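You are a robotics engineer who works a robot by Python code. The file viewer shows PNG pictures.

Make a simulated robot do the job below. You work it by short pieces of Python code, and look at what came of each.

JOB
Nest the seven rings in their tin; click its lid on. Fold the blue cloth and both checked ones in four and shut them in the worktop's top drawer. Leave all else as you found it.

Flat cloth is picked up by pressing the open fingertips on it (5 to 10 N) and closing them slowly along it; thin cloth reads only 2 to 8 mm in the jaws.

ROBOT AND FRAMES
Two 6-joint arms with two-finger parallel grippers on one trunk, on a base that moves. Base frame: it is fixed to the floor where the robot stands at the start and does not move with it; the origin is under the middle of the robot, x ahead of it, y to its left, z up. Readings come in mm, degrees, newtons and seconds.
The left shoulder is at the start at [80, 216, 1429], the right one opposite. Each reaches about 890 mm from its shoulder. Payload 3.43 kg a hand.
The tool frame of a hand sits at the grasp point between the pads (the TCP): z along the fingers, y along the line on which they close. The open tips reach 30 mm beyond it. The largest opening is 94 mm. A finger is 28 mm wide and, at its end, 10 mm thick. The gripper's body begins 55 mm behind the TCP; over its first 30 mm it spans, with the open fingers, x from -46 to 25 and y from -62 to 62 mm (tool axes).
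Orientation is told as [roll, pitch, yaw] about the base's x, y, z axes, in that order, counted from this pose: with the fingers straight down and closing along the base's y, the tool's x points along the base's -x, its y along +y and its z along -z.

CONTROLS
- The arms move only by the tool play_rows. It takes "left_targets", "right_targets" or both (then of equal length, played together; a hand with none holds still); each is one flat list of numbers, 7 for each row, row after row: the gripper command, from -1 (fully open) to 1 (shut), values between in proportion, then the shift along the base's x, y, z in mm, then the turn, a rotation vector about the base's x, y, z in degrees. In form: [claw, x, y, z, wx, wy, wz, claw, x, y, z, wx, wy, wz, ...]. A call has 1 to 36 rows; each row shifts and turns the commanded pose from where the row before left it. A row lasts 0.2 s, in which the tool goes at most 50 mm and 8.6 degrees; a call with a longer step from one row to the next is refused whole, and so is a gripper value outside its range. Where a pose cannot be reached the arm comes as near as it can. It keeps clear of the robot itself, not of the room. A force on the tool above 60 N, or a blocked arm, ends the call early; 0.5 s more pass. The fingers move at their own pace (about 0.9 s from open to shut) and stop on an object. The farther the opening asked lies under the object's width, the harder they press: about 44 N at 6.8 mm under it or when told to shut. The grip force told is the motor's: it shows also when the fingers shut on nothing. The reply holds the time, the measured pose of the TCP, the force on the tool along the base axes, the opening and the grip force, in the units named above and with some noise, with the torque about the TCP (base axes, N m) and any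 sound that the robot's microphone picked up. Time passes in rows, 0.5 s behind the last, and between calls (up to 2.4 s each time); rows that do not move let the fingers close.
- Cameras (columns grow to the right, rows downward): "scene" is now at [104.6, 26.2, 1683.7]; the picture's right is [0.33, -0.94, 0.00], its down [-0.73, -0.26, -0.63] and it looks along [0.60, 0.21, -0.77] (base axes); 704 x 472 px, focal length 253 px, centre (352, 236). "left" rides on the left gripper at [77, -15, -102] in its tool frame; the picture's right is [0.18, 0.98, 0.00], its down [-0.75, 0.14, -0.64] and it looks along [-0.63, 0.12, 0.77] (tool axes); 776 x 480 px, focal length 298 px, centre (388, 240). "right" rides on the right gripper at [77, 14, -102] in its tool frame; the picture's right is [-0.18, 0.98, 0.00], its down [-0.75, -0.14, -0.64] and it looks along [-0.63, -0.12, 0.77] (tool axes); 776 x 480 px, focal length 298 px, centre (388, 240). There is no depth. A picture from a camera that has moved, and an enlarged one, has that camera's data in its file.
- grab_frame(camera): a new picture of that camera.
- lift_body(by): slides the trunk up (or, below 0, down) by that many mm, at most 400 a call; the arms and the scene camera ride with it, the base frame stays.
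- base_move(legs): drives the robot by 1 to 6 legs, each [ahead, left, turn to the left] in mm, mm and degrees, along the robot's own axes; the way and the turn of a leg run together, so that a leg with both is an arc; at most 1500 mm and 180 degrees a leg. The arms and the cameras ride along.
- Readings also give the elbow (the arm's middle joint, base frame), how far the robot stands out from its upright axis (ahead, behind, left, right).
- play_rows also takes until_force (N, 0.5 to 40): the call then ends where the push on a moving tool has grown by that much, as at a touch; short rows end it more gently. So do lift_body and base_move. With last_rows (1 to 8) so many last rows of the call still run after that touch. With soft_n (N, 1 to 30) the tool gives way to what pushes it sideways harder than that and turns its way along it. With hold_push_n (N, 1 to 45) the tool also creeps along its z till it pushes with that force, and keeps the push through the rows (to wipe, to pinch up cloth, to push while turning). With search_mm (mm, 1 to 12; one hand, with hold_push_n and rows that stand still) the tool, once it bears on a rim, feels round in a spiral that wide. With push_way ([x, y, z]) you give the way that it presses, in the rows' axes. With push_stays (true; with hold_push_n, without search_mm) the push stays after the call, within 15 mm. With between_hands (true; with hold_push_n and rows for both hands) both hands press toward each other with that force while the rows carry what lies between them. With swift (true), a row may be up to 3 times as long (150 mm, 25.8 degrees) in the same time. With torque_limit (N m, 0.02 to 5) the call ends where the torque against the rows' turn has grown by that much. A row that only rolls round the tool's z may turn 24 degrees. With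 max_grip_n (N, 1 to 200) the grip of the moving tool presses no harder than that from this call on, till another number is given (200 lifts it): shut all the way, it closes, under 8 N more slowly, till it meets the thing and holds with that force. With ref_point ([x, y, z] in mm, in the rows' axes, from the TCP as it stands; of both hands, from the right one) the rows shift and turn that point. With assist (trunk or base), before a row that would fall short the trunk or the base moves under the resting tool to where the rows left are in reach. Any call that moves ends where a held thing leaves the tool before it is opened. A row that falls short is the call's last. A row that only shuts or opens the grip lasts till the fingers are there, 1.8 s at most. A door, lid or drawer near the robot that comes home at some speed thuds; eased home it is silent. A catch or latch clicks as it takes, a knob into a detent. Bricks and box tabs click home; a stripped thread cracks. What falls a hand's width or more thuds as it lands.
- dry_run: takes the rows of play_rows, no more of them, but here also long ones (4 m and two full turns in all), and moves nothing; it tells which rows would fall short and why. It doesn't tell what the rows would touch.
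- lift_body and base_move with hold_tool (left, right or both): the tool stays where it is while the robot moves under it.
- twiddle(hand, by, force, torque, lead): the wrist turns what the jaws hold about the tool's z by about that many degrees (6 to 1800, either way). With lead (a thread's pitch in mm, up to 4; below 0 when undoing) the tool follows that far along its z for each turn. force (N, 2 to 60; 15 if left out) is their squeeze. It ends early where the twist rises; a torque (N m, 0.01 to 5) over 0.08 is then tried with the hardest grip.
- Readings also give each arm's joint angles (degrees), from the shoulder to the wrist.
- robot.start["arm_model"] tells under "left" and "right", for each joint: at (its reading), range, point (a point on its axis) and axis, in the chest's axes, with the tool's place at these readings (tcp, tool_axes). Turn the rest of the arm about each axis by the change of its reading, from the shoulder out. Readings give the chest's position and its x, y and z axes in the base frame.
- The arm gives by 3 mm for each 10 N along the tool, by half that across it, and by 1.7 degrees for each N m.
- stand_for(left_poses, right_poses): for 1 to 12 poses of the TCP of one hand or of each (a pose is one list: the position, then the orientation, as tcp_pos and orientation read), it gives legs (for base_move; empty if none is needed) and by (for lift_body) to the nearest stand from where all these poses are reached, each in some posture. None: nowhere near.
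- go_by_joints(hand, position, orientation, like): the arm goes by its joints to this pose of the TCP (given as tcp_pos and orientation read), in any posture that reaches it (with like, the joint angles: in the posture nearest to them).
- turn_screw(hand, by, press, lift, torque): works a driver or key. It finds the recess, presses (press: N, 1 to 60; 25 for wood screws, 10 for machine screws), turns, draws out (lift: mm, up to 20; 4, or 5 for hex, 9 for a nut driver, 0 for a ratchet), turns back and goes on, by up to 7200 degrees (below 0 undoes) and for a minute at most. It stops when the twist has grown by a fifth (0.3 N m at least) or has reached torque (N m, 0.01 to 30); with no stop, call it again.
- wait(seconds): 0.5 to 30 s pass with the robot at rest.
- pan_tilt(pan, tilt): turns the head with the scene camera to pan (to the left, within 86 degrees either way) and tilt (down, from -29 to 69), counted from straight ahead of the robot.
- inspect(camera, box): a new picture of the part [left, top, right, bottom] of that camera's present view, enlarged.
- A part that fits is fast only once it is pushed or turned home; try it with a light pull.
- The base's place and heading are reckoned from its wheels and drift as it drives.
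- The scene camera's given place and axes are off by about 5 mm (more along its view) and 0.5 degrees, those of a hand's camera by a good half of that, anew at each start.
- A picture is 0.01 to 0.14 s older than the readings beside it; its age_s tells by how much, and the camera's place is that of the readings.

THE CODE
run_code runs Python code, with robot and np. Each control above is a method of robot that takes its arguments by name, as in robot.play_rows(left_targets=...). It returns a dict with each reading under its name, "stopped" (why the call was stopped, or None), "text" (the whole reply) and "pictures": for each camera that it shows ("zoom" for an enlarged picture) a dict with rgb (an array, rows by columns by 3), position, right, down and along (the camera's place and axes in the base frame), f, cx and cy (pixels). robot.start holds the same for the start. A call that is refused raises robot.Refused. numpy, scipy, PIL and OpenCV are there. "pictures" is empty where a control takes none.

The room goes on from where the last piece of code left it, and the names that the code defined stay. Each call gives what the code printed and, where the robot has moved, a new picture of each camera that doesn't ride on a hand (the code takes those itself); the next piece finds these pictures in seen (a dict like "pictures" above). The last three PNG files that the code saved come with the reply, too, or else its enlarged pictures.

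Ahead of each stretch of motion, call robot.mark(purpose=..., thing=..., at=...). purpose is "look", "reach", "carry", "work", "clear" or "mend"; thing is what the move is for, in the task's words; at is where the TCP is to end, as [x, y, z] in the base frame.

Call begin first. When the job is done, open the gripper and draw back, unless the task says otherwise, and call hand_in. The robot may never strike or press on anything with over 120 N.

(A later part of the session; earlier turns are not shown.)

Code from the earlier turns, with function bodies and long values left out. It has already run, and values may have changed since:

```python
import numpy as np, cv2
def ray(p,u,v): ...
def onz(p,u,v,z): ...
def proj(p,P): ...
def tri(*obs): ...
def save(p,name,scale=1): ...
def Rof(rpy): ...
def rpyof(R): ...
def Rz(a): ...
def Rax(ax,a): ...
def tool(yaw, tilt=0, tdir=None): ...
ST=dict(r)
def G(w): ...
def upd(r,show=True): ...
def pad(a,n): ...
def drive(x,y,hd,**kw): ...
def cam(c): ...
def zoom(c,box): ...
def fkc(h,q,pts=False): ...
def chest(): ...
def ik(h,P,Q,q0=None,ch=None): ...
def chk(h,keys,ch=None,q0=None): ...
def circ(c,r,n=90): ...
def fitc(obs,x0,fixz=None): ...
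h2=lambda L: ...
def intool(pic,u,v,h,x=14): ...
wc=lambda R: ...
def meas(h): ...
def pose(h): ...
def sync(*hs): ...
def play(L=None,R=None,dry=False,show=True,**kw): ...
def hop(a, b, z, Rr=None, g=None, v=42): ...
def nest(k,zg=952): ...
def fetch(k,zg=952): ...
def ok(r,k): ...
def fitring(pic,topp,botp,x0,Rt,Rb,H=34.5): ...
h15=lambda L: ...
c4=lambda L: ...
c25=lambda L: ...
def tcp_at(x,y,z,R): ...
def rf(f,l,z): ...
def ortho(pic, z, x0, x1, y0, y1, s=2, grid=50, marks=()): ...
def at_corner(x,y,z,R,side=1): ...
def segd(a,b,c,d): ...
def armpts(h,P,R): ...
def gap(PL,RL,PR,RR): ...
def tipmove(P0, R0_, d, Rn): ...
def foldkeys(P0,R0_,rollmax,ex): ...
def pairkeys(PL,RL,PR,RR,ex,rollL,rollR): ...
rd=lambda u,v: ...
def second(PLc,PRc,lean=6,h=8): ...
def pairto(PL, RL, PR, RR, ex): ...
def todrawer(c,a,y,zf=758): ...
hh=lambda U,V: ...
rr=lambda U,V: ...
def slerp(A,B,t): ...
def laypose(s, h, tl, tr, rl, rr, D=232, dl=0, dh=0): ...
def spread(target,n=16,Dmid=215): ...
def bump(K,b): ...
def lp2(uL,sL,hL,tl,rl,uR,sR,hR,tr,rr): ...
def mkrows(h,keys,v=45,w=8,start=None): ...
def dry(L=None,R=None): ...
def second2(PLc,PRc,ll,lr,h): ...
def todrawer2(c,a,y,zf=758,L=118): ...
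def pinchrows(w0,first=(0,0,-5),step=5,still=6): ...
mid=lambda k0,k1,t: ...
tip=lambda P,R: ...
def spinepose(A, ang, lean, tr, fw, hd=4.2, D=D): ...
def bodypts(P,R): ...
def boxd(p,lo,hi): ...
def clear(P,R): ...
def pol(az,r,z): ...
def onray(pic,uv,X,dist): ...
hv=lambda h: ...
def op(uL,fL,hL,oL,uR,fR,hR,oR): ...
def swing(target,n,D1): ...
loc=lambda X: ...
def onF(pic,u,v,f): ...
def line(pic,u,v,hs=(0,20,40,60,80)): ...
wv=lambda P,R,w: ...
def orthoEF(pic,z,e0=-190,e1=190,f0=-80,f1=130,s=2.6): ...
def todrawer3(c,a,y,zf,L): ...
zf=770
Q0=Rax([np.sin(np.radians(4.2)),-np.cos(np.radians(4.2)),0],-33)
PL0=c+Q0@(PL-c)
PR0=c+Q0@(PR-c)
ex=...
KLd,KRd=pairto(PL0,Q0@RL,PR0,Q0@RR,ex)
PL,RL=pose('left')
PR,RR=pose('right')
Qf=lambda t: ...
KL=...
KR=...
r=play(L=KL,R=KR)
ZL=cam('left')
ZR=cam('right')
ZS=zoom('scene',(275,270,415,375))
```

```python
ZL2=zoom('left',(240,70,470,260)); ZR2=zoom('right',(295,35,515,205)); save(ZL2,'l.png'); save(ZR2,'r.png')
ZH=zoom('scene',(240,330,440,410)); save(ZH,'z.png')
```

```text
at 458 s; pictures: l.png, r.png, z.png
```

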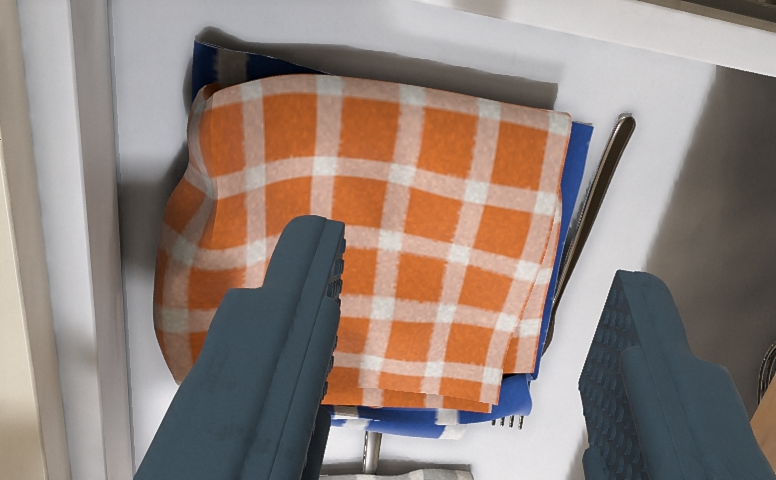

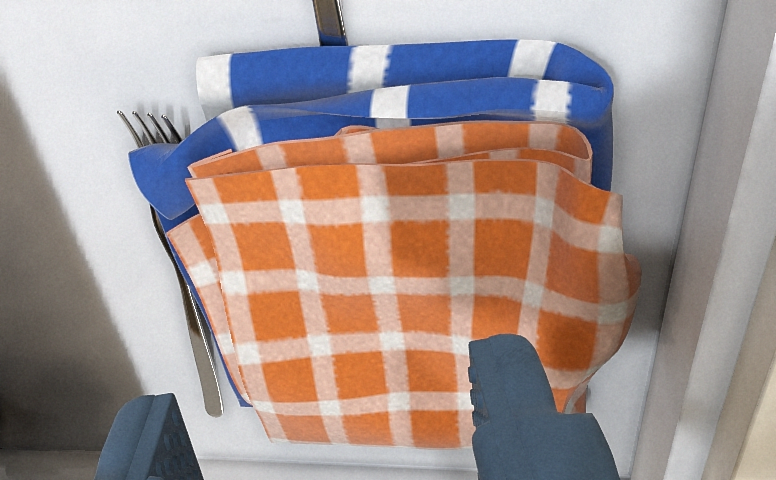

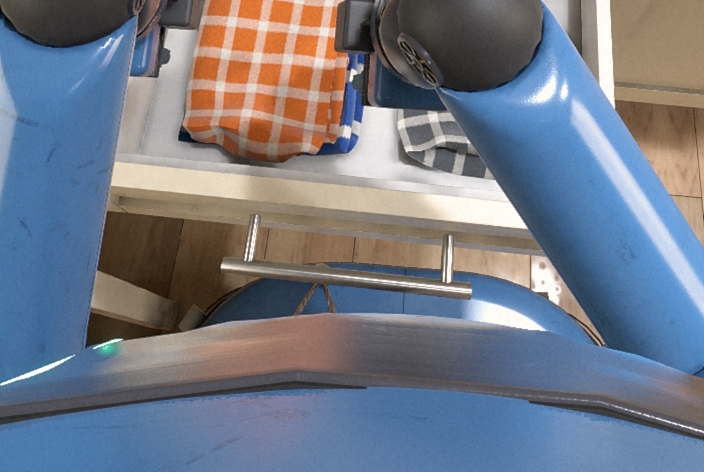

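```python
print('top corner',tri((ZR2,187,180),(ZL2,500,402)));print('2nd',tri((ZR2,190,167),(ZL2,491,412)));print('3rd',tri((ZR2,165,233),(ZL2,531,372)))
print('spine far',tri((ZR2,270,441),(ZL2,571,115)));print('mid',tri((ZR2,383,285),(ZL2,380,305)))
print('bar left end',tri((ZL,151,162),(ZH,222,264)))
print('bar',onz(ZH,222,264,798),onz(ZH,470,291,798),onz(ZL,178,280,798),onz(ZR,582,165,798),onz(ZR,662,5,798))
print('post foot',onz(ZH,255,216,798),onz(ZH,448,236,798),onz(ZL,181,185,798))
print('panel top outer',onz(ZH,300,206,866),onz(ZL,146,16,866),onz(ZL,194,268,866),onz(ZR,545,262,866),onz(ZR,640,0,866))
print(ST['stands out'],ST['chest position'])
```

```text
top corner (array([629.31415331, 543.98904565, 780.47872631]), [array([-1.7,  0.5]), array([-1.2, -0.4])])
2nd (array([626.15489383, 538.43371196, 781.79051029]), [array([-0.8,  0.3]), array([-0.6, -0.2])])
3rd (array([640.62582818, 563.29924245, 781.874048  ]), [array([ 2.4, -0.7]), array([1.8, 0.5])])
spine far (array([621.16453408, 678.22160874, 773.94898022]), [array([ 2.2, -0.6]), array([2.7, 0.7])])
mid (array([562.10628006, 585.46448425, 776.39826401]), [array([ 2.8, -0.4]), array([2.4, 0.4])])
bar left end (array([384.42595335, 595.48123193, 791.1979401 ]), [array([-2.3, -1.2]), array([ 1.5, -1.7])])
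bar [382.54716724 595.12109121 798.        ] [395.22648127 396.43649171 798.        ] [394.6206702  466.71411789 798.        ] [391.65622491 591.94164397 798.        ] [398.9470935  468.69640197 798.        ]
post foot [420.49818931 577.48426022 798.        ] [430.94263478 418.38272136 798.        ] [407.1568253  580.15545499 798.        ]
panel top outer [424.55357697 534.37465962 866.        ] [419.7682304  706.74543352 866.        ] [428.45967675 546.46172961 866.        ] [408.02766459 659.27276928 866.        ] [440.31772859 443.53651368 866.        ]
[370.0, 390.0, 380.0, 370.0] [221.6, 431.5, 1364.7]
at 458 s; pictures: none, as the robot has not moved
```

```python
robot.mark(purpose='reach',thing="worktop's top drawer (front)",at=[395,600,875])
r=upd(robot.base_move(legs=[[-140,0,0]])); sync(); print(r['robot x, y, heading'])
cL=cam('left'); save(cL,'l.png'); ZH=zoom('scene',(240,250,460,400)); save(ZH,'z.png')
```

```text
t=459.5 stop=None
 l p=[387.0, 651.8, 965.6] o=[14.2, 4.1, -83.6] F=[-0.9, 0.3, 0.7] w=50.3 g=0.1 q=[-8, -19, 0, 144, -7, -112, -84]
 r p=[394.3, 478.1, 964.2] o=[-14.5, -14.1, 99.1] F=[0.6, 0.9, 0.7] w=50.0 g=0.1 q=[-46, -7, 0, 133, 0, -106, -46]
[79.4, 417.7, 4.9]
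at 460 s; pictures: scene, l.png, z.png
```

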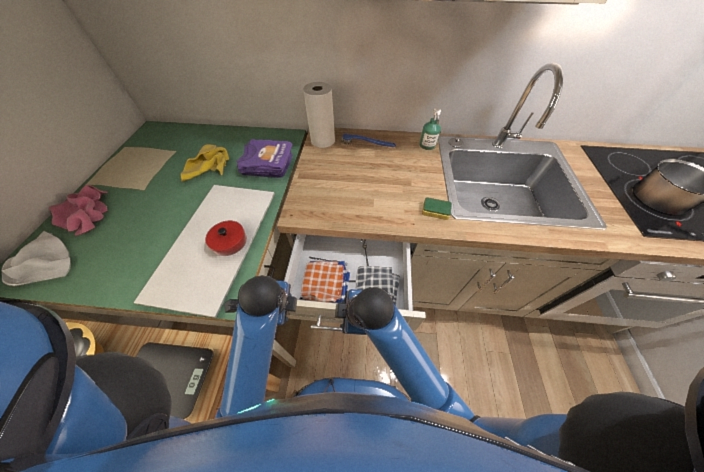

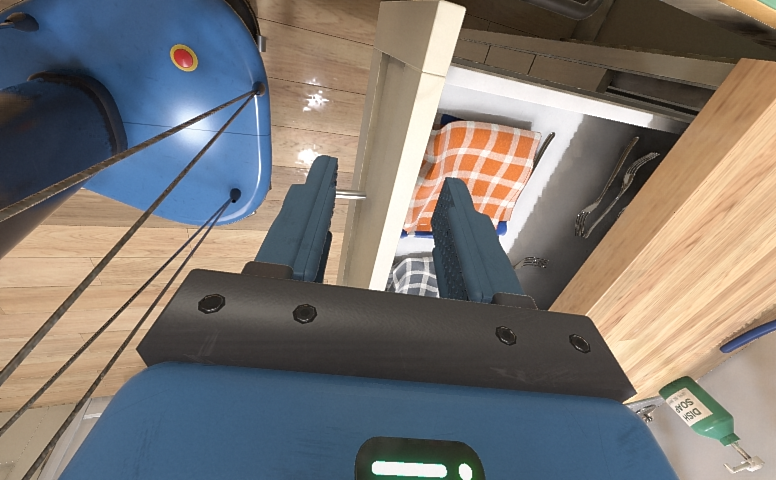

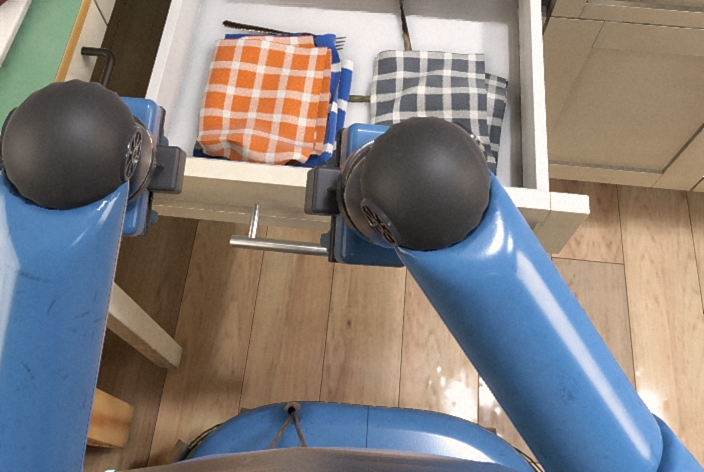

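```python
print('rail',onz(cL,380,2,866),onz(cL,398,120,866),onz(cL,372,285,866), onz(cL,466,8,866))
uxv=hv(4.2)
def pushpose(s,z,t):
    R=tool(4.2-90,t,4.2); cpt=np.array([0,10,30.]) if (R@[0,1,0])@uxv>0 else np.array([0,-10,30.])
    return np.r_[(np.array([418,602,0.])+uxv*s)[:2],z]-R@cpt,R
KL=[(*pushpose(-22,890,14),1,2),(*pushpose(-16,848,15),1,3),(*pushpose(4,847,18),1,2),(*pushpose(100,845,38),1,4),(*pushpose(200,841,60),1,4),(*pushpose(262,838,70),1,3),(*pushpose(275,838,71),1,1)]
KR=[((430,290,1010),tool(60,25,10),None,6)]
chk('left',KL+[pushpose(310,838,71)]); chk('right',KR)
r=play(L=KL,R=KR,dry=True)
```

```text
rail [387.07337536 732.75837327 866.        ] [415.71028092 676.03319038 866.        ] [437.2343861  520.21763857 866.        ] [436.95467906 744.64604363 866.        ]
l [379, 599, 917] q [-19, -23, 0, 138, -4, -101, -73] err 0.0 margin 9
l [385, 600, 874] q [-19, -25, 0, 131, -5, -92, -73] err 0.0 margin 16
l [403, 601, 872] q [-18, -24, 0, 129, -5, -88, -74] err 0.0 margin 18
l [491, 607, 862] q [-16, -20, 0, 119, -10, -62, -73] err 0.0 margin 28
l [587, 614, 847] q [-14, -13, 0, 100, -23, -30, -64] err 0.0 margin 47
l [648, 619, 839] q [-12, -4, 0, 84, -45, -14, -42] err 0.0 margin 62
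l [661, 620, 838] q [-11, -2, 0, 81, -50, -13, -37] err 0.0 margin 64
l [696, 622, 838] q [-10, 4, 0, 75, -50, -12, -37] err 0.0 margin 70
r [430, 290, 1010] q [-16, -16, 0, 147, -6, -110, -41] err 20.5 margin 0
19 rows: right hand would fall short: row 5, 6 (row 5: joint 3 at its end (1 is at the shoulder); short by 34.0 mm and 6.0 degrees; the last pose is in reach with the trunk moved by 50.0 mm; with assist the robot looks for a place from which the rows are in reach)
at 460 s; pictures: scene
```

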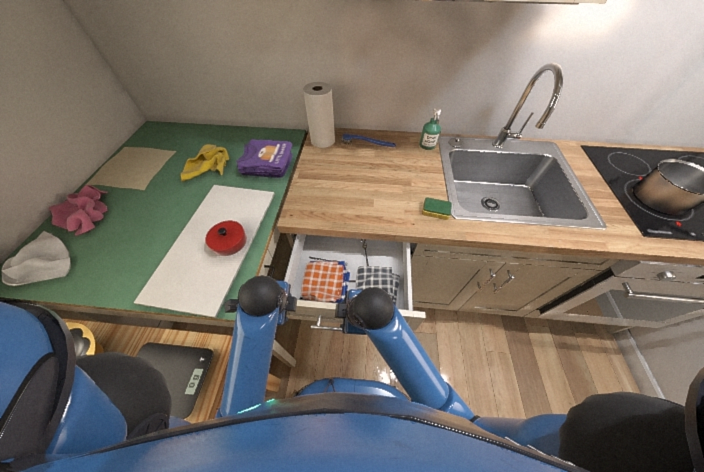

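```python
KR=[((450,320,965),tool(85,18,10),None,5)]
r=play(L=KL,R=KR,dry=True)
if 'every row' in r['text']:
    robot.mark(purpose='work',thing="worktop's top drawer (shut it)",at=pushpose(304,838,71)[0].tolist())
    r=play(L=KL,R=KR)
    save(cam('left'),'l.png'); save(zoom('scene',(240,200,460,340)),'z.png')
```

```text
19 rows: every row is in reach
t=463.7 stop=None
 l p=[660.8, 619.4, 837.9] o=[71.2, -0.3, -85.9] F=[-7.3, 1.2, 3.0] w=0.0 g=33.0 q=[-12, -2, 0, 81, -51, -13, -36]
 r p=[450.3, 320.1, 965.1] o=[-17.3, -4.4, 85.5] F=[-0.7, 0.1, 1.8] w=50.0 g=0.1 q=[-20, -14, 0, 140, -5, -109, -62]
  left joints allow a turn about the tool's z of: [140.0, -210.0] | right joints allow a turn about the tool's z of: [230.0, -110.0]
at 464 s; pictures: scene, l.png, z.png
```

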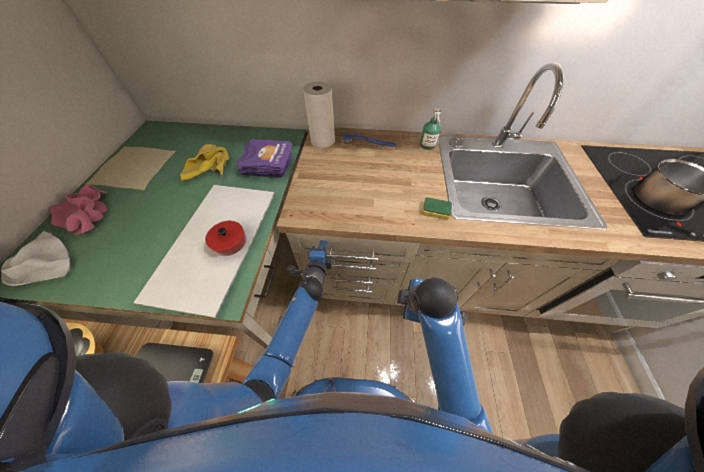

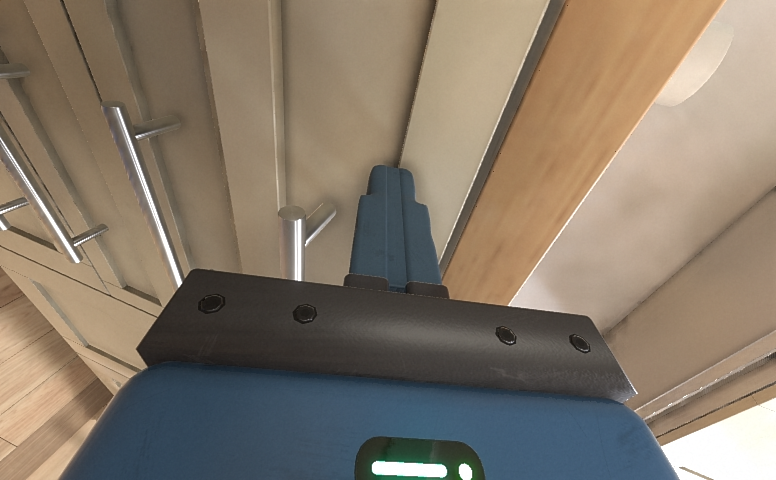

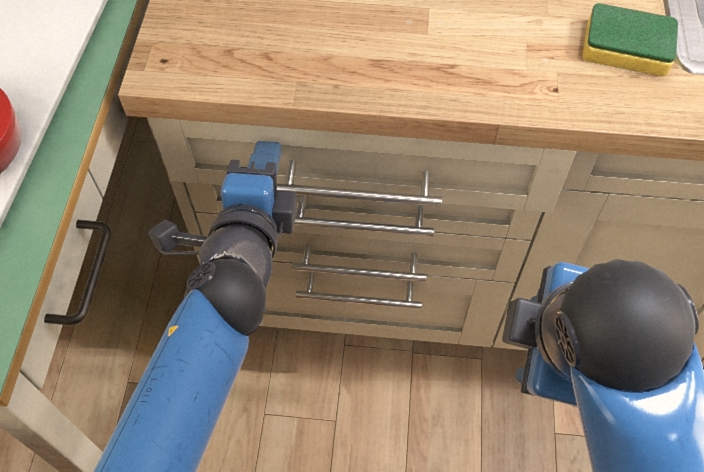

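```python
rows=np.array([[1,*(uxv*4),0,0,0]]*11,float)
r=play(L=rows,until_force=12); print(r['text'][-400:])
save(cam('left'),'l.png'); save(zoom('scene',(260,215,440,320)),'z.png')
```

```text
t=466.6 stop=stopped in row 11 (left hand): the force on the tool changed by as much as was asked; the commanded pose now lies on the row's line, as far along as the tool got
 l p=[696.9, 621.9, 836.8] o=[71.1, -0.2, -85.9] F=[-7.7, -0.4, 0.3] w=0.0 g=32.5 q=[-10, 4, 0, 74, -51, -11, -36]
 r p=[450.0, 319.9, 965.2] o=[-17.3, -4.5, 85.5] F=[-0.5, 0.5, 0.9] w=50.0 g=0.1 q=[-20, -14, 0, 140, -5, -109, -62]
  left joints allow a turn about the tool's z of: [140.0, -210.0] | heard: click | stopped in row 11 (left hand): the force on the tool changed by as much as was asked; the commanded pose now lies on the row's line, as far along as the tool got
, y, heading: [80.0, 418.1, 5.1]
stands out: [660.0, 400.0, 380.0, 370.0]
chest position: [81.3, 419.7, 1364.7]
chest axes: [[0.996, 0.0895, 0.0007], [-0.0895, 0.996, 0.0], [-0.0007, -0.0001, 1.0]]
head pan, tilt: [4.0, 55.0]
heard: click
stopped in row 11 (left hand): the force on the tool changed by as much as was asked; the commanded pose now lies on the row's line, as far along as the tool got
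at 467 s; pictures: scene, l.png, z.png
```

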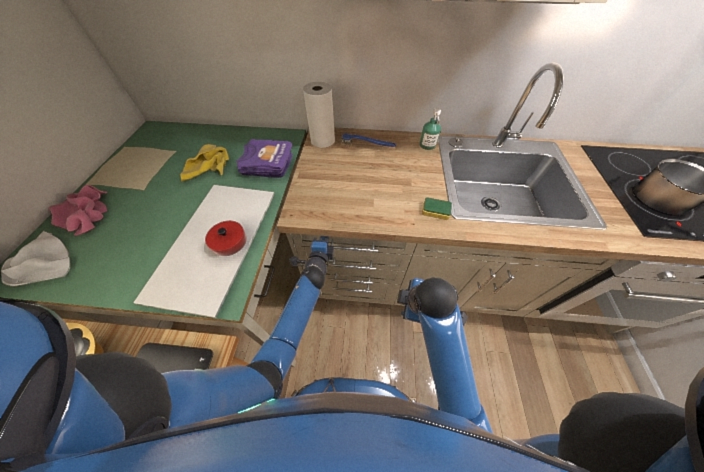

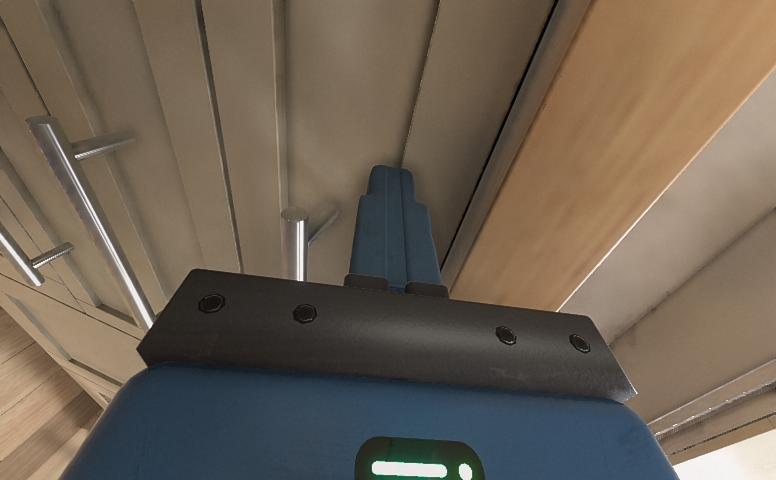

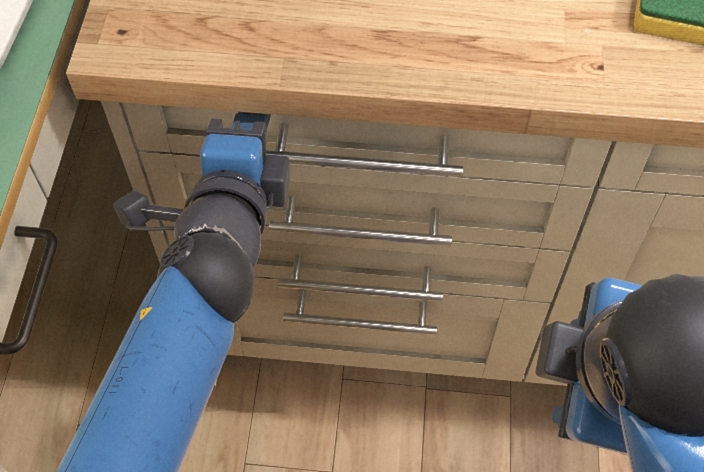

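```python
PL,RL=pose('left'); PR,RR=pose('right')
Pe=PL-uxv*190+[0,0,35]
robot.mark(purpose='clear',thing="worktop's top drawer",at=Pe.tolist())
r=play(L=[(PL-uxv*85+[0,0,3],RL,1,2),(Pe,tool(4.2-90,52,4.2),-1,4)],R=[(PR,RR,-1,6)])
S=cam('scene'); save(zoom('scene',(260,215,440,320)),'z.png'); save(zoom('scene',(0,110,320,330)),'t.png'); save(zoom('scene',(195,210,255,265)),'tin.png')
```

```text
t=468.3 stop=None
 l p=[509.2, 608.0, 873.4] o=[51.9, 0.4, -85.8] F=[-0.6, 0.7, 2.0] w=93.7 g=0.2 q=[-18, -23, 0, 117, -20, -45, -66]
 r p=[450.5, 319.8, 965.1] o=[-17.2, -4.5, 85.5] F=[-0.7, 0.4, 0.2] w=94.0 g=0.0 q=[-20, -14, 0, 140, -5, -109, -62]
  left joints allow a turn about the tool's z of: [100.0, -230.0] | right joints allow a turn about the tool's z of: [230.0, -110.0]
at 468 s; pictures: scene, z.png, t.png, tin.png
```

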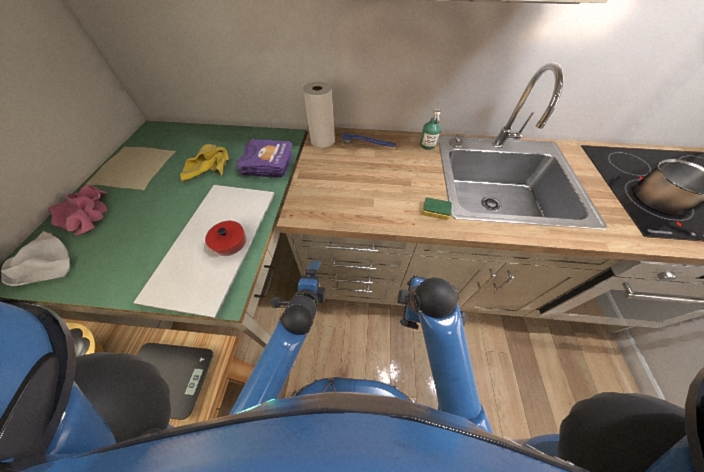

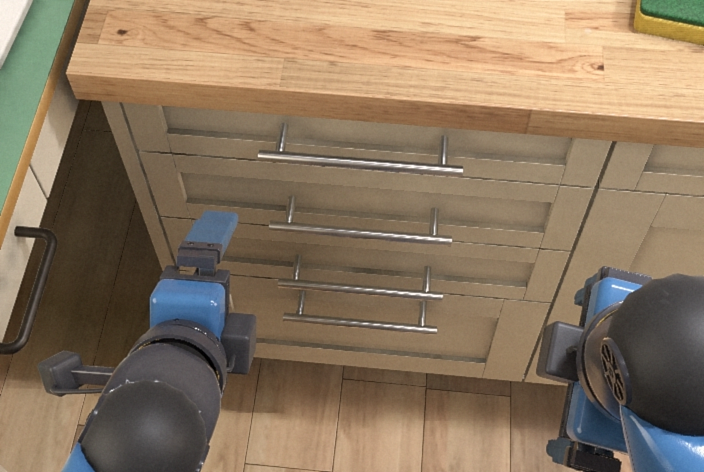

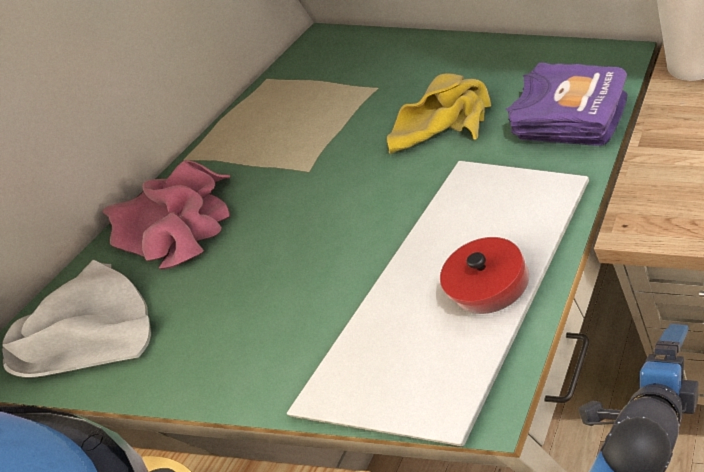

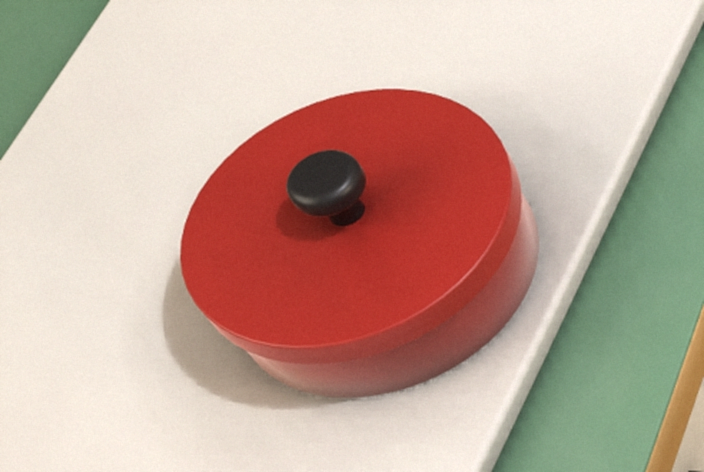

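Request:
hand_in()

```text
Handed in.
```

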